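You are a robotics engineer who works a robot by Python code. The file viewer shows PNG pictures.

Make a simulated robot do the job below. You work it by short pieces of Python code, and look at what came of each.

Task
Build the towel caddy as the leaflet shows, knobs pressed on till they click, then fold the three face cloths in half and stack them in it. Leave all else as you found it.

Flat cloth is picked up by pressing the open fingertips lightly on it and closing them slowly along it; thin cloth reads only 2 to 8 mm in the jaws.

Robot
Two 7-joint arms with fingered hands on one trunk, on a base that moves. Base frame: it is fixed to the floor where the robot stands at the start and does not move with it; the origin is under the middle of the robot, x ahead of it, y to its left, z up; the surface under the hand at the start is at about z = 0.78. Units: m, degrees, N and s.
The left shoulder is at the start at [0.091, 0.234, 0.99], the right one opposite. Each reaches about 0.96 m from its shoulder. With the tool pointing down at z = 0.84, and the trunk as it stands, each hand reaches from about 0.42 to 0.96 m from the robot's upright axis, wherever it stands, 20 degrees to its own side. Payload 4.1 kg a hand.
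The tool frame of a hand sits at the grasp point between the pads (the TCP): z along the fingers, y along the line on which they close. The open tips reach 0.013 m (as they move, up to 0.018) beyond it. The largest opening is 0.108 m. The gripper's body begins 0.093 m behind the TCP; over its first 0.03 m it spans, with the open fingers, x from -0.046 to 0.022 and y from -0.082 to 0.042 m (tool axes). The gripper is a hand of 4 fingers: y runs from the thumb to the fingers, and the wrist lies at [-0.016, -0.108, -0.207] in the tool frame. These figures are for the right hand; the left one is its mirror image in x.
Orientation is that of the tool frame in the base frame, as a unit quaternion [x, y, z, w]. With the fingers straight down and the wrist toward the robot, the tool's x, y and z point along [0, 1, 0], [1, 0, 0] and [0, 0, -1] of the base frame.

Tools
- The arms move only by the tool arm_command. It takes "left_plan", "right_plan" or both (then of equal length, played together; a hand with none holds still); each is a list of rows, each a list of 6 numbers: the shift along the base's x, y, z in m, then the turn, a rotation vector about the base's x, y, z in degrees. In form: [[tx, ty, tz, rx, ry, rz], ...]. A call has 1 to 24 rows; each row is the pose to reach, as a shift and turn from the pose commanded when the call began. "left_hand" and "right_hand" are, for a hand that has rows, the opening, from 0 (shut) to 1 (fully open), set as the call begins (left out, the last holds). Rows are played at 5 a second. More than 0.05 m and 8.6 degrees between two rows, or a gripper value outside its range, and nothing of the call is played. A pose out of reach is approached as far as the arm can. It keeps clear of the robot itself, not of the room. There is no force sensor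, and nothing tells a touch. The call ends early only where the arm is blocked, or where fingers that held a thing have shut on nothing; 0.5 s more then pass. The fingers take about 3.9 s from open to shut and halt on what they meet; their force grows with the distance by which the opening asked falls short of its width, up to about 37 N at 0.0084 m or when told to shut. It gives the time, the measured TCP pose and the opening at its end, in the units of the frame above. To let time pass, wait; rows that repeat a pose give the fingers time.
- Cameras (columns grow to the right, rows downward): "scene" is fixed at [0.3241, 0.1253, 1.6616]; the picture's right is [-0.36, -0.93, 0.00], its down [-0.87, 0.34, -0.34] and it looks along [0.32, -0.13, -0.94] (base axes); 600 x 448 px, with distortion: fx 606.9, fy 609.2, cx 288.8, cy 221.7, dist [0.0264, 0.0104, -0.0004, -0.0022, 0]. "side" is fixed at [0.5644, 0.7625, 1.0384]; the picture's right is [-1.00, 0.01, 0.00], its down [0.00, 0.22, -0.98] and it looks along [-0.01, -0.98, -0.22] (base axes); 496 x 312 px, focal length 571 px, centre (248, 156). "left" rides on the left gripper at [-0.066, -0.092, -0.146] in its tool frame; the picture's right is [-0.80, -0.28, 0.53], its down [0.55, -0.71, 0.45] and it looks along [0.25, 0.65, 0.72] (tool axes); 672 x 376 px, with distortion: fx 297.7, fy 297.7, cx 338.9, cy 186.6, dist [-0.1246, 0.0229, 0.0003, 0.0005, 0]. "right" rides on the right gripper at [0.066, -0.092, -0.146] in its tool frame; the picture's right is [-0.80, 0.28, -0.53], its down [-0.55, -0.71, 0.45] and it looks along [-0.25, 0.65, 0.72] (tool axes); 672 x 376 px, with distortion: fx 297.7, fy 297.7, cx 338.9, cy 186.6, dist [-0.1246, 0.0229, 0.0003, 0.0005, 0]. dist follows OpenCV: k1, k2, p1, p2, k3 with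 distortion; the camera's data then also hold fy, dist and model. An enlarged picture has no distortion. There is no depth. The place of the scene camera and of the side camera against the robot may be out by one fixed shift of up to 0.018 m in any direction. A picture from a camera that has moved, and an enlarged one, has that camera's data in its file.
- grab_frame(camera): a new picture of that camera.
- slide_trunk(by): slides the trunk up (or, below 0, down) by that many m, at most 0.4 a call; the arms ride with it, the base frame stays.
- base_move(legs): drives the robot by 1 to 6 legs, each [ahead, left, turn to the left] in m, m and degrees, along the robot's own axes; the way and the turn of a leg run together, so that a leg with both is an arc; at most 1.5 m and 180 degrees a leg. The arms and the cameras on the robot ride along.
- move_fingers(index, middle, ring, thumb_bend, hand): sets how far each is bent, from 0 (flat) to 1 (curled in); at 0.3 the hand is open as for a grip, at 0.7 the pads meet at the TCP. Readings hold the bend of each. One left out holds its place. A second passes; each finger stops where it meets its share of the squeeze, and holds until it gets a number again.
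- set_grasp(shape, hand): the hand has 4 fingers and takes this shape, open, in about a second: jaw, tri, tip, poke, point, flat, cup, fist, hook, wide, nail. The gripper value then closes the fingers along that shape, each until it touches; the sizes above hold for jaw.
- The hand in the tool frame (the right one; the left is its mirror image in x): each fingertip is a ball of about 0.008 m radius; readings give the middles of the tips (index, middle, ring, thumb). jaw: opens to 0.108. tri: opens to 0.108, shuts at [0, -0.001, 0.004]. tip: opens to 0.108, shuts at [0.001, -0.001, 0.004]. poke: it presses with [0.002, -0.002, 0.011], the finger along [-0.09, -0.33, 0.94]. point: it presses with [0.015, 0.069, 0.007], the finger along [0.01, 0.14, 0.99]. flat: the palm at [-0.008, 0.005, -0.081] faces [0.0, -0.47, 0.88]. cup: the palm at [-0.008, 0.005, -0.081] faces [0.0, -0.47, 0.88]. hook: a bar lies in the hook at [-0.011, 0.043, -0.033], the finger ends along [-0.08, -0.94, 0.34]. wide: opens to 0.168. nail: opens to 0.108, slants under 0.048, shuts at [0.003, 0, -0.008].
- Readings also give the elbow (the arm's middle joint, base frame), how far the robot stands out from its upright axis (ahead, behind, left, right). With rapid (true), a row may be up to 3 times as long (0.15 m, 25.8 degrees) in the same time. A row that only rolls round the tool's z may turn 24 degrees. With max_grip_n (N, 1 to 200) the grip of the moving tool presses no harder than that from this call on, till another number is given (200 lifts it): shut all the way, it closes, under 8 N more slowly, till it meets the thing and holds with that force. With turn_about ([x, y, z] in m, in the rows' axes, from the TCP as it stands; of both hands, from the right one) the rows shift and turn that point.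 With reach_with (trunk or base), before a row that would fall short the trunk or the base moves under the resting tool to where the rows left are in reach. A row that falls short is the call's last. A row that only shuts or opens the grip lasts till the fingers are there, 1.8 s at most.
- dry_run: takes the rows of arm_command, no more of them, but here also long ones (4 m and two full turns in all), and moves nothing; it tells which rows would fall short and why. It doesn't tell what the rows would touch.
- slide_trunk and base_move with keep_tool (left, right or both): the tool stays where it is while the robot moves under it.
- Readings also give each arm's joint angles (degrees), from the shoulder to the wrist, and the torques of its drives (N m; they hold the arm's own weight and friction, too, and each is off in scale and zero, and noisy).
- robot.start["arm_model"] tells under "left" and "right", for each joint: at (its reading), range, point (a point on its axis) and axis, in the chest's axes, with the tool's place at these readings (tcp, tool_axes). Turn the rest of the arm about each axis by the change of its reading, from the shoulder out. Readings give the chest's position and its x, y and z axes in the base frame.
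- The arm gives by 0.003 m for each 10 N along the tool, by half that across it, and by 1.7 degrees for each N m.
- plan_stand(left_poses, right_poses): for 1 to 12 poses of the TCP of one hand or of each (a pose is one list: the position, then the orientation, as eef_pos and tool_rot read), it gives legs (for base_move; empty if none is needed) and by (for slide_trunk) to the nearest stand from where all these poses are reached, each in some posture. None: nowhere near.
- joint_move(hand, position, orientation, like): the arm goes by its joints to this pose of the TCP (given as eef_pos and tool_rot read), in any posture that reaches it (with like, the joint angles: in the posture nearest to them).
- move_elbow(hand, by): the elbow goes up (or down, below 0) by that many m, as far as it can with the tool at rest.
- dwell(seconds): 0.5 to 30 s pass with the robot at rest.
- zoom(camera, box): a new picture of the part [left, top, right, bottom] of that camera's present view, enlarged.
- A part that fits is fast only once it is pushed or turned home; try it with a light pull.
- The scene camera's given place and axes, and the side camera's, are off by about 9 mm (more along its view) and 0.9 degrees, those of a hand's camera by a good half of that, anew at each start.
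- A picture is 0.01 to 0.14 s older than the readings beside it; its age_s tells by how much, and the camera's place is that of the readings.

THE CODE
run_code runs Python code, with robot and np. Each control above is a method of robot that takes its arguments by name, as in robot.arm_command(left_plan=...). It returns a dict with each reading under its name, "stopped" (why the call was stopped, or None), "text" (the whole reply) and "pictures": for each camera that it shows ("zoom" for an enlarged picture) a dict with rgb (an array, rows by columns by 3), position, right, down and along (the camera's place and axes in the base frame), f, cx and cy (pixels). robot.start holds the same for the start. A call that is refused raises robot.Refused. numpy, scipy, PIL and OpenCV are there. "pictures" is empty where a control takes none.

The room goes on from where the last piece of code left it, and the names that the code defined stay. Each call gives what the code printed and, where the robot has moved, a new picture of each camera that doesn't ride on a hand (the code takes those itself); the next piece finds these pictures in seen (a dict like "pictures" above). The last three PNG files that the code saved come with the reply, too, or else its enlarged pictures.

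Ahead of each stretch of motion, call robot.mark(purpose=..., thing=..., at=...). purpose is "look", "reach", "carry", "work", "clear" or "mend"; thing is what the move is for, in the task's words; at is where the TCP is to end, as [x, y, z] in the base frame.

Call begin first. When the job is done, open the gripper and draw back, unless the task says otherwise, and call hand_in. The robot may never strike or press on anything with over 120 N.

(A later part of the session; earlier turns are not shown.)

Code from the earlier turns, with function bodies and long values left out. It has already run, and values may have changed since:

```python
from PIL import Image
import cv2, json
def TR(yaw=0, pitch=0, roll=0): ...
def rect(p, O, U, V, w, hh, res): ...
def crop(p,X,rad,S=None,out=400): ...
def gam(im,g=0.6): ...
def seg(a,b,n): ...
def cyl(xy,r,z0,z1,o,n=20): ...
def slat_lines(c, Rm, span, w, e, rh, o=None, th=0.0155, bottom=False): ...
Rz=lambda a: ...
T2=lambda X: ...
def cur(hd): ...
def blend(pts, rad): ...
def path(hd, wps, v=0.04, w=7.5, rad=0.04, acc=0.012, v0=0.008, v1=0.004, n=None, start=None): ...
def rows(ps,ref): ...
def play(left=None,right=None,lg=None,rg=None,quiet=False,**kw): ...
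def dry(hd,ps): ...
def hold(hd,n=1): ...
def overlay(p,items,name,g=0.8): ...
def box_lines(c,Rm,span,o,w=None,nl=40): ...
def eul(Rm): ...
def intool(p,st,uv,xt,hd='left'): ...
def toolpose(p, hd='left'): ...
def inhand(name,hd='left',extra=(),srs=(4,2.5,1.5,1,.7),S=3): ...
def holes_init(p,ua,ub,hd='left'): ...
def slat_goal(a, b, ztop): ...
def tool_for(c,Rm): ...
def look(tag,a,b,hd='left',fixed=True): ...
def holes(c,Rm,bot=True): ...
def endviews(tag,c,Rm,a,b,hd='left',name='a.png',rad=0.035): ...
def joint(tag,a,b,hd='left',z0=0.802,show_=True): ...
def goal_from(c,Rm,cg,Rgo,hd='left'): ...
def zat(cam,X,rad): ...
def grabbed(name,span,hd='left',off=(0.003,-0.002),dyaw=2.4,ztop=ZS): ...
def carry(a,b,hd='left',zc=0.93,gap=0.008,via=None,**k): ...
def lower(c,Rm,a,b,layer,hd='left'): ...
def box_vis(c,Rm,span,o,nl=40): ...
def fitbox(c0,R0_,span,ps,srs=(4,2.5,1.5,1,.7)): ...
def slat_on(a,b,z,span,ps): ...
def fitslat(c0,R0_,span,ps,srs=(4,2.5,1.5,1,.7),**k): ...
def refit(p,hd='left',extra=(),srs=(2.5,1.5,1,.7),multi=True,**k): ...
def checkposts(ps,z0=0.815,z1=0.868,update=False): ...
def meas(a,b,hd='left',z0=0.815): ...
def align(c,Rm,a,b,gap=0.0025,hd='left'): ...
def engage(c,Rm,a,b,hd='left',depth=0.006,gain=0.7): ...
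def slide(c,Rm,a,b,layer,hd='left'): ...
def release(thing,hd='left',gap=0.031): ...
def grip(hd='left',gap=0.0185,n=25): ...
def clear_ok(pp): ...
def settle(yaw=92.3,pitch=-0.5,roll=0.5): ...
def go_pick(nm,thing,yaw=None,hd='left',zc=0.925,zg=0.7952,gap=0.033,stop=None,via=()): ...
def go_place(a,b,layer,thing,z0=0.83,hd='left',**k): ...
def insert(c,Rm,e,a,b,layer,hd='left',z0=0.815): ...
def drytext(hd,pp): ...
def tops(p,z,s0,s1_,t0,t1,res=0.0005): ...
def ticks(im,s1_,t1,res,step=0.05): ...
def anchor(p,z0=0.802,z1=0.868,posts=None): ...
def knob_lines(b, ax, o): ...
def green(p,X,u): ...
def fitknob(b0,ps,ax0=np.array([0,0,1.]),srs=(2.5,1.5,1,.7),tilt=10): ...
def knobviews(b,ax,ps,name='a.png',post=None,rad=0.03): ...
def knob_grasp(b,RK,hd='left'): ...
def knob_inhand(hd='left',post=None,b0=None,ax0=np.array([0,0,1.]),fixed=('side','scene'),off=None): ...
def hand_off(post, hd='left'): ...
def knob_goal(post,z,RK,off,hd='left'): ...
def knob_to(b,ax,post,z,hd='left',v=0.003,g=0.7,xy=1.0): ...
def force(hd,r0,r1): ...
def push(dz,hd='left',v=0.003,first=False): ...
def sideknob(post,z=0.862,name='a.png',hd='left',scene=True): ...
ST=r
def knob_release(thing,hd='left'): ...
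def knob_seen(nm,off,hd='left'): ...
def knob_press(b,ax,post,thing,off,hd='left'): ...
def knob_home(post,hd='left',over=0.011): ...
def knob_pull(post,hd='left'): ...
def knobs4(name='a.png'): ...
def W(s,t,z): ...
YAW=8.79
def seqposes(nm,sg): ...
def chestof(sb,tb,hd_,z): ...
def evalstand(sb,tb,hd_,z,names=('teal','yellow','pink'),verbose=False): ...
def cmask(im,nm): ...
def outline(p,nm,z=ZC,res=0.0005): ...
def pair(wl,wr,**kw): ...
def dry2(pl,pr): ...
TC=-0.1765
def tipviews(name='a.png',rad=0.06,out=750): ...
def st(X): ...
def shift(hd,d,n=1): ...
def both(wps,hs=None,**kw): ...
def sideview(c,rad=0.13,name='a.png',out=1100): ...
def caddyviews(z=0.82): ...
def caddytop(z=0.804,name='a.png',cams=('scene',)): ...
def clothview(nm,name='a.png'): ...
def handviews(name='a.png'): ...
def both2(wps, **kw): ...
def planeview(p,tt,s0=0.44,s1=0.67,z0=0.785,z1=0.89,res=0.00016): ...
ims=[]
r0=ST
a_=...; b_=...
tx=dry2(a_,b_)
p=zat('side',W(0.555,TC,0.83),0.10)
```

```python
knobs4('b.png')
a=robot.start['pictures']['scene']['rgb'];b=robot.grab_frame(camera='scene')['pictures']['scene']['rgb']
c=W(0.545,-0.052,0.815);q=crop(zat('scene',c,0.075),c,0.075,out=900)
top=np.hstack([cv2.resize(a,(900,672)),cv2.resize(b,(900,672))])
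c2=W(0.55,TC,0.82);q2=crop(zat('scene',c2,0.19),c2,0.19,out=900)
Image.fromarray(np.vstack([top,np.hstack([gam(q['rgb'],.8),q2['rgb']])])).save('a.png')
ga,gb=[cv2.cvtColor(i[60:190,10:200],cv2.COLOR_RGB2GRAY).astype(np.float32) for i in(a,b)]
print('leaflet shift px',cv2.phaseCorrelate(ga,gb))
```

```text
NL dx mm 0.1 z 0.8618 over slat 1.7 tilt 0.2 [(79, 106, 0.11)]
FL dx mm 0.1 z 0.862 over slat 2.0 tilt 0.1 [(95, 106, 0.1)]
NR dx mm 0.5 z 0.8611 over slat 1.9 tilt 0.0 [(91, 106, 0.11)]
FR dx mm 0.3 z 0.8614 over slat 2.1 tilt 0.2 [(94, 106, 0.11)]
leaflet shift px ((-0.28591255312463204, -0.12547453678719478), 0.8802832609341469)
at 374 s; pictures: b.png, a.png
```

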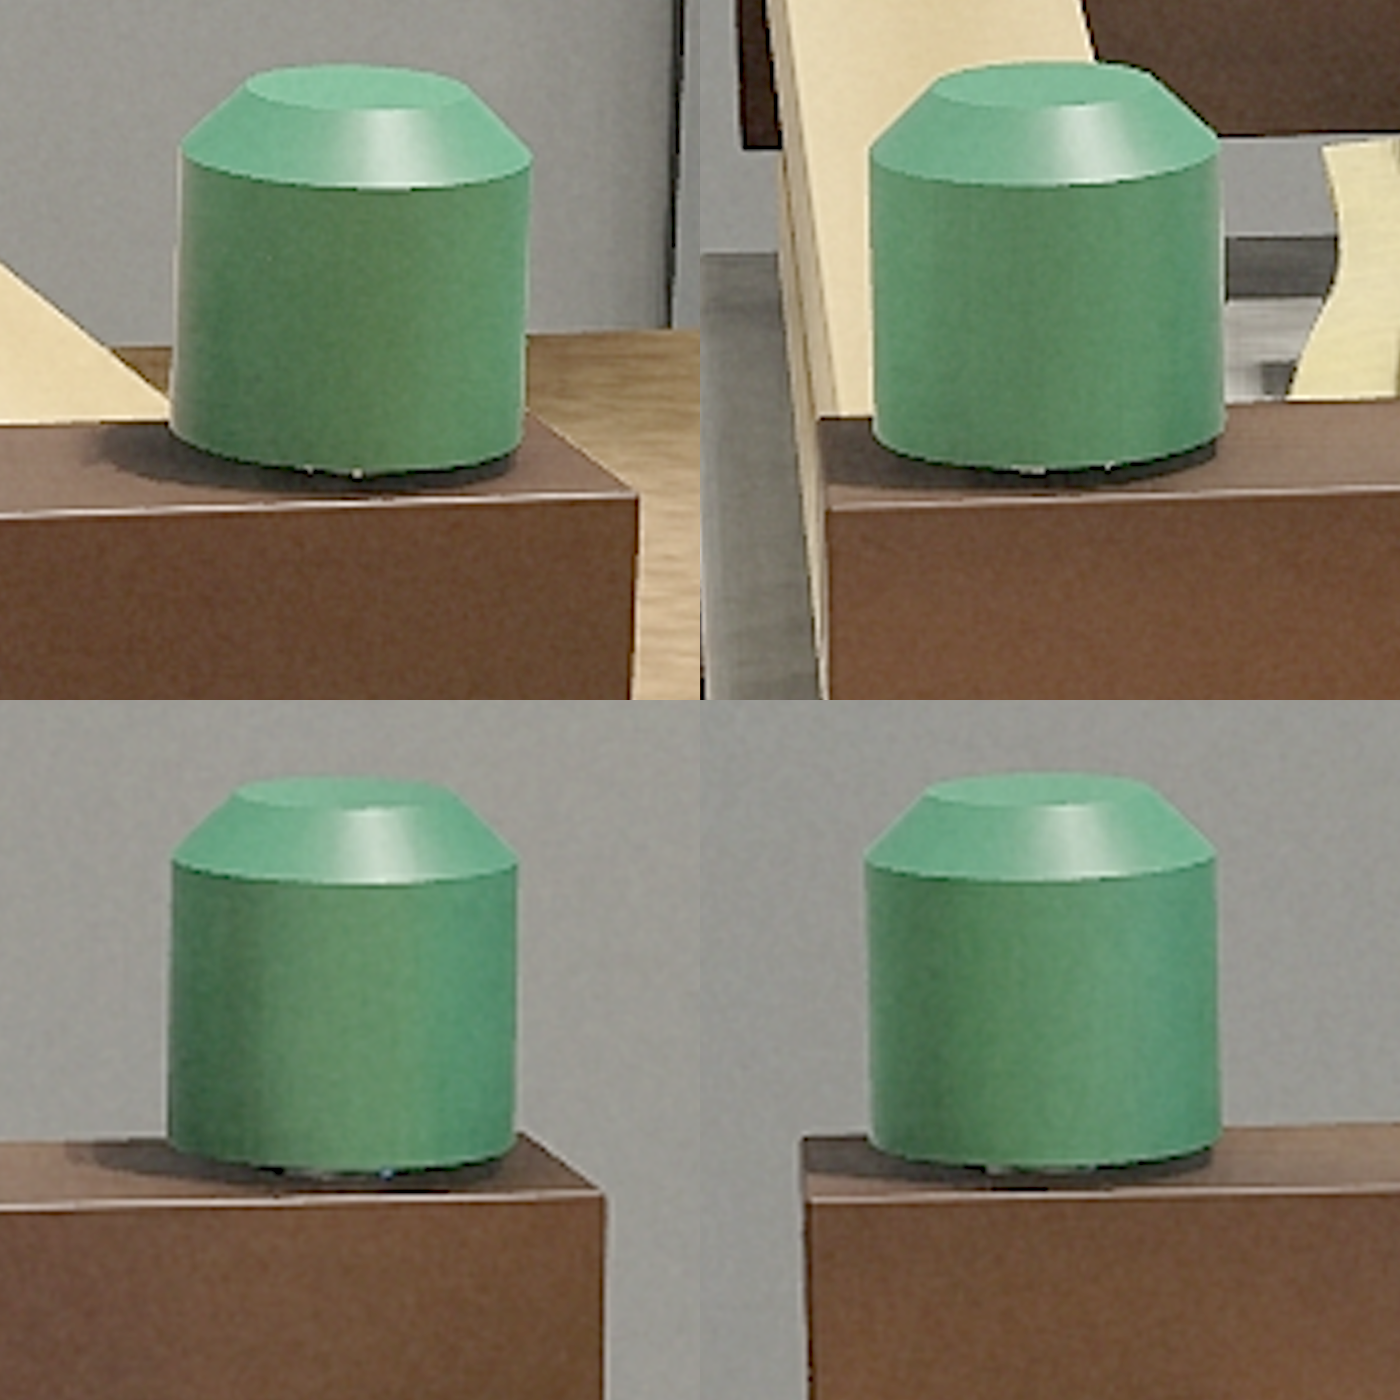

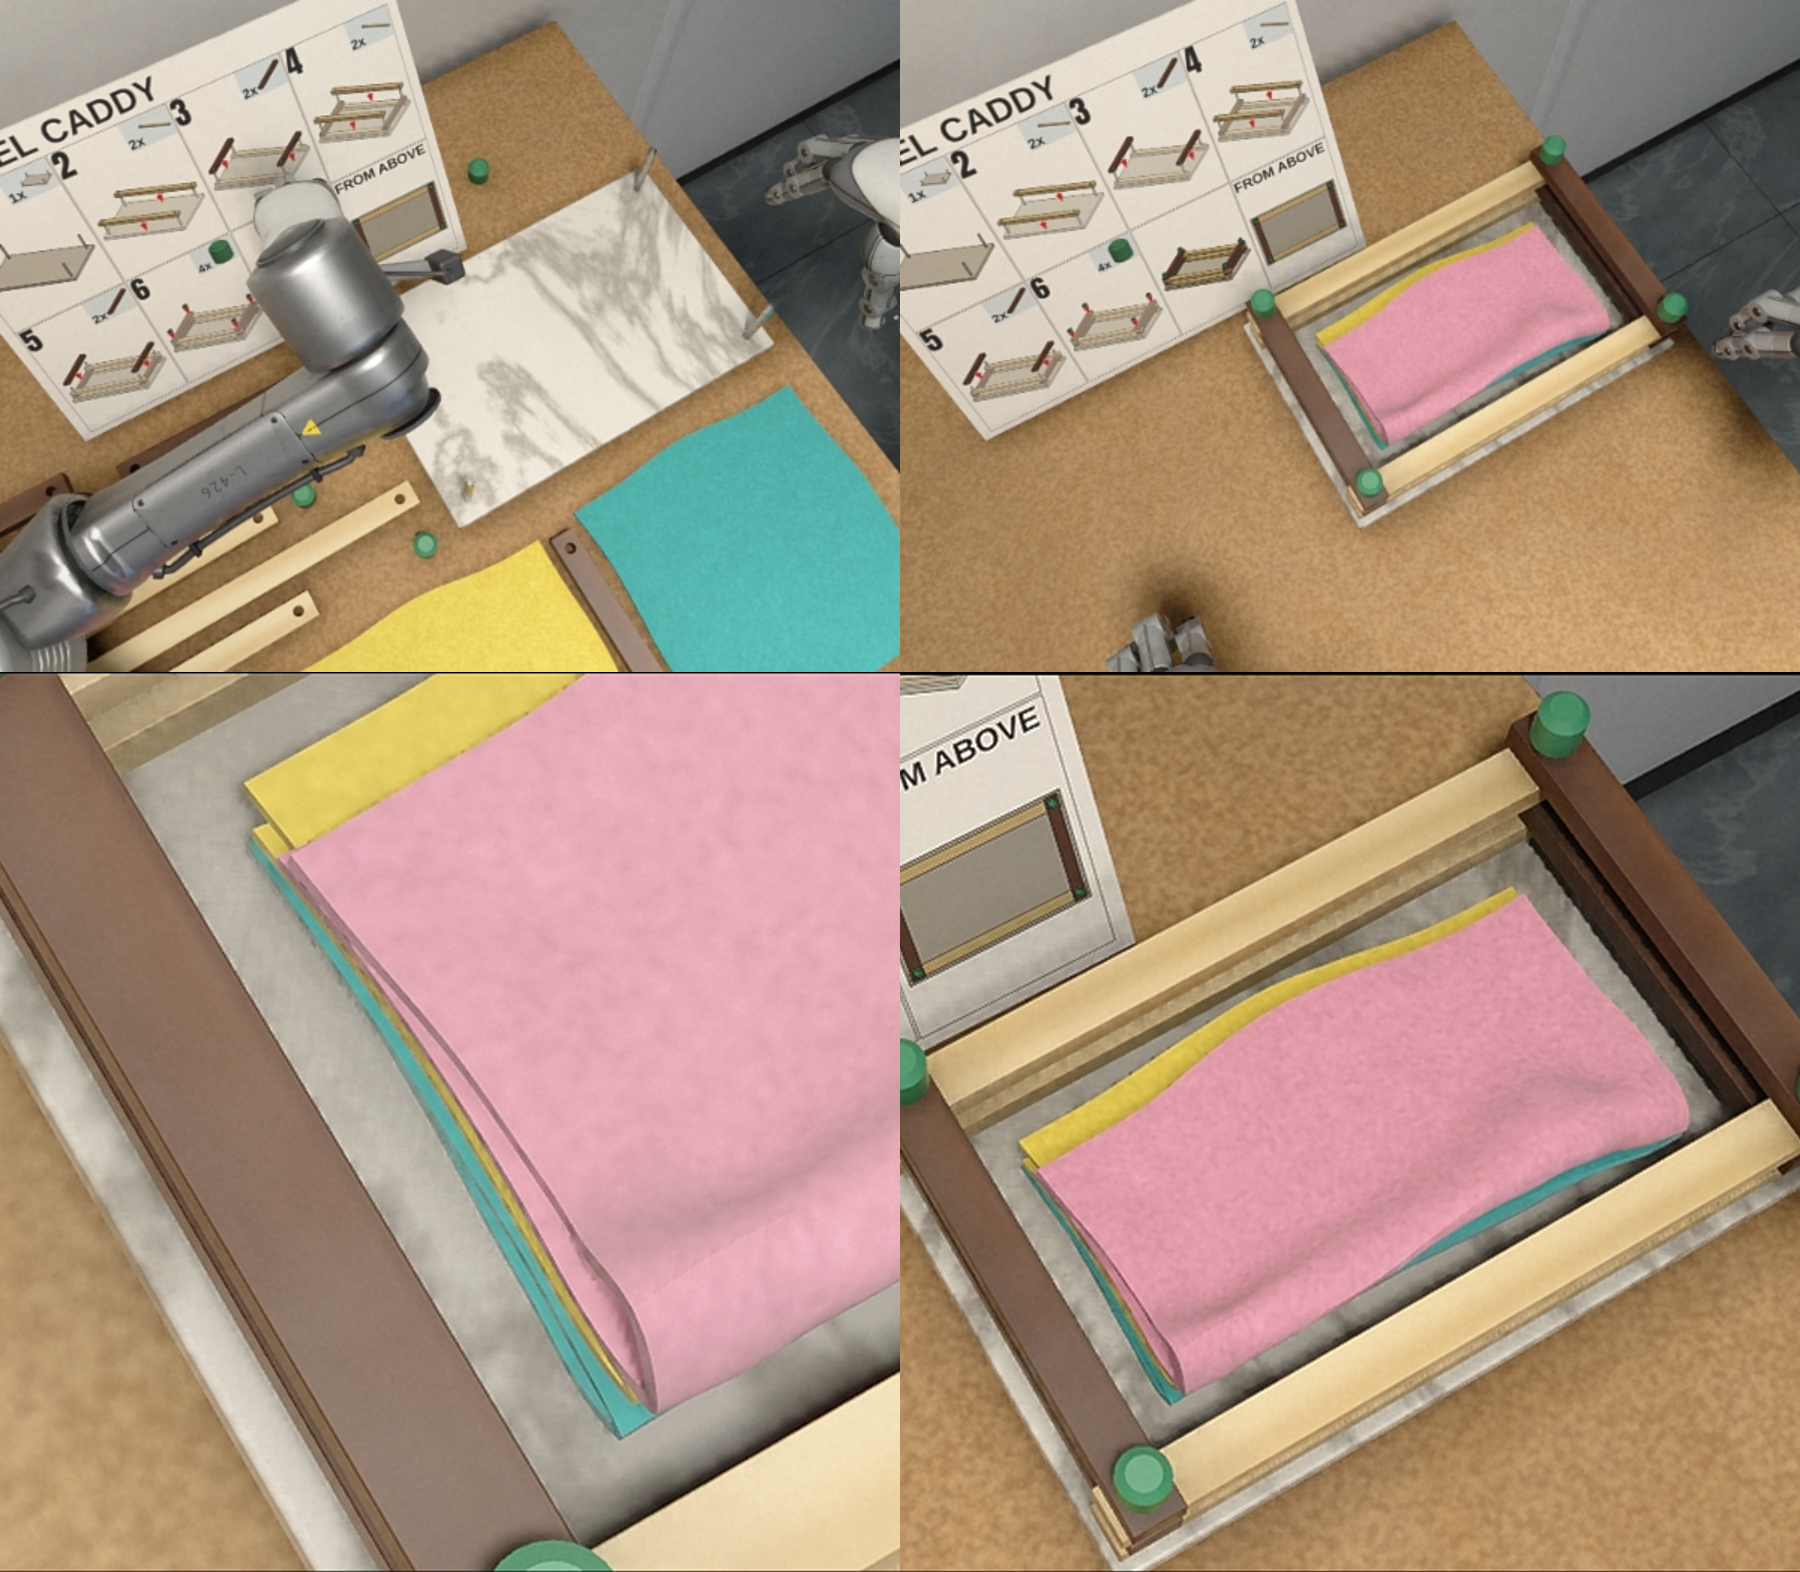

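Request:
hand_in()

```text
Handed in.
```

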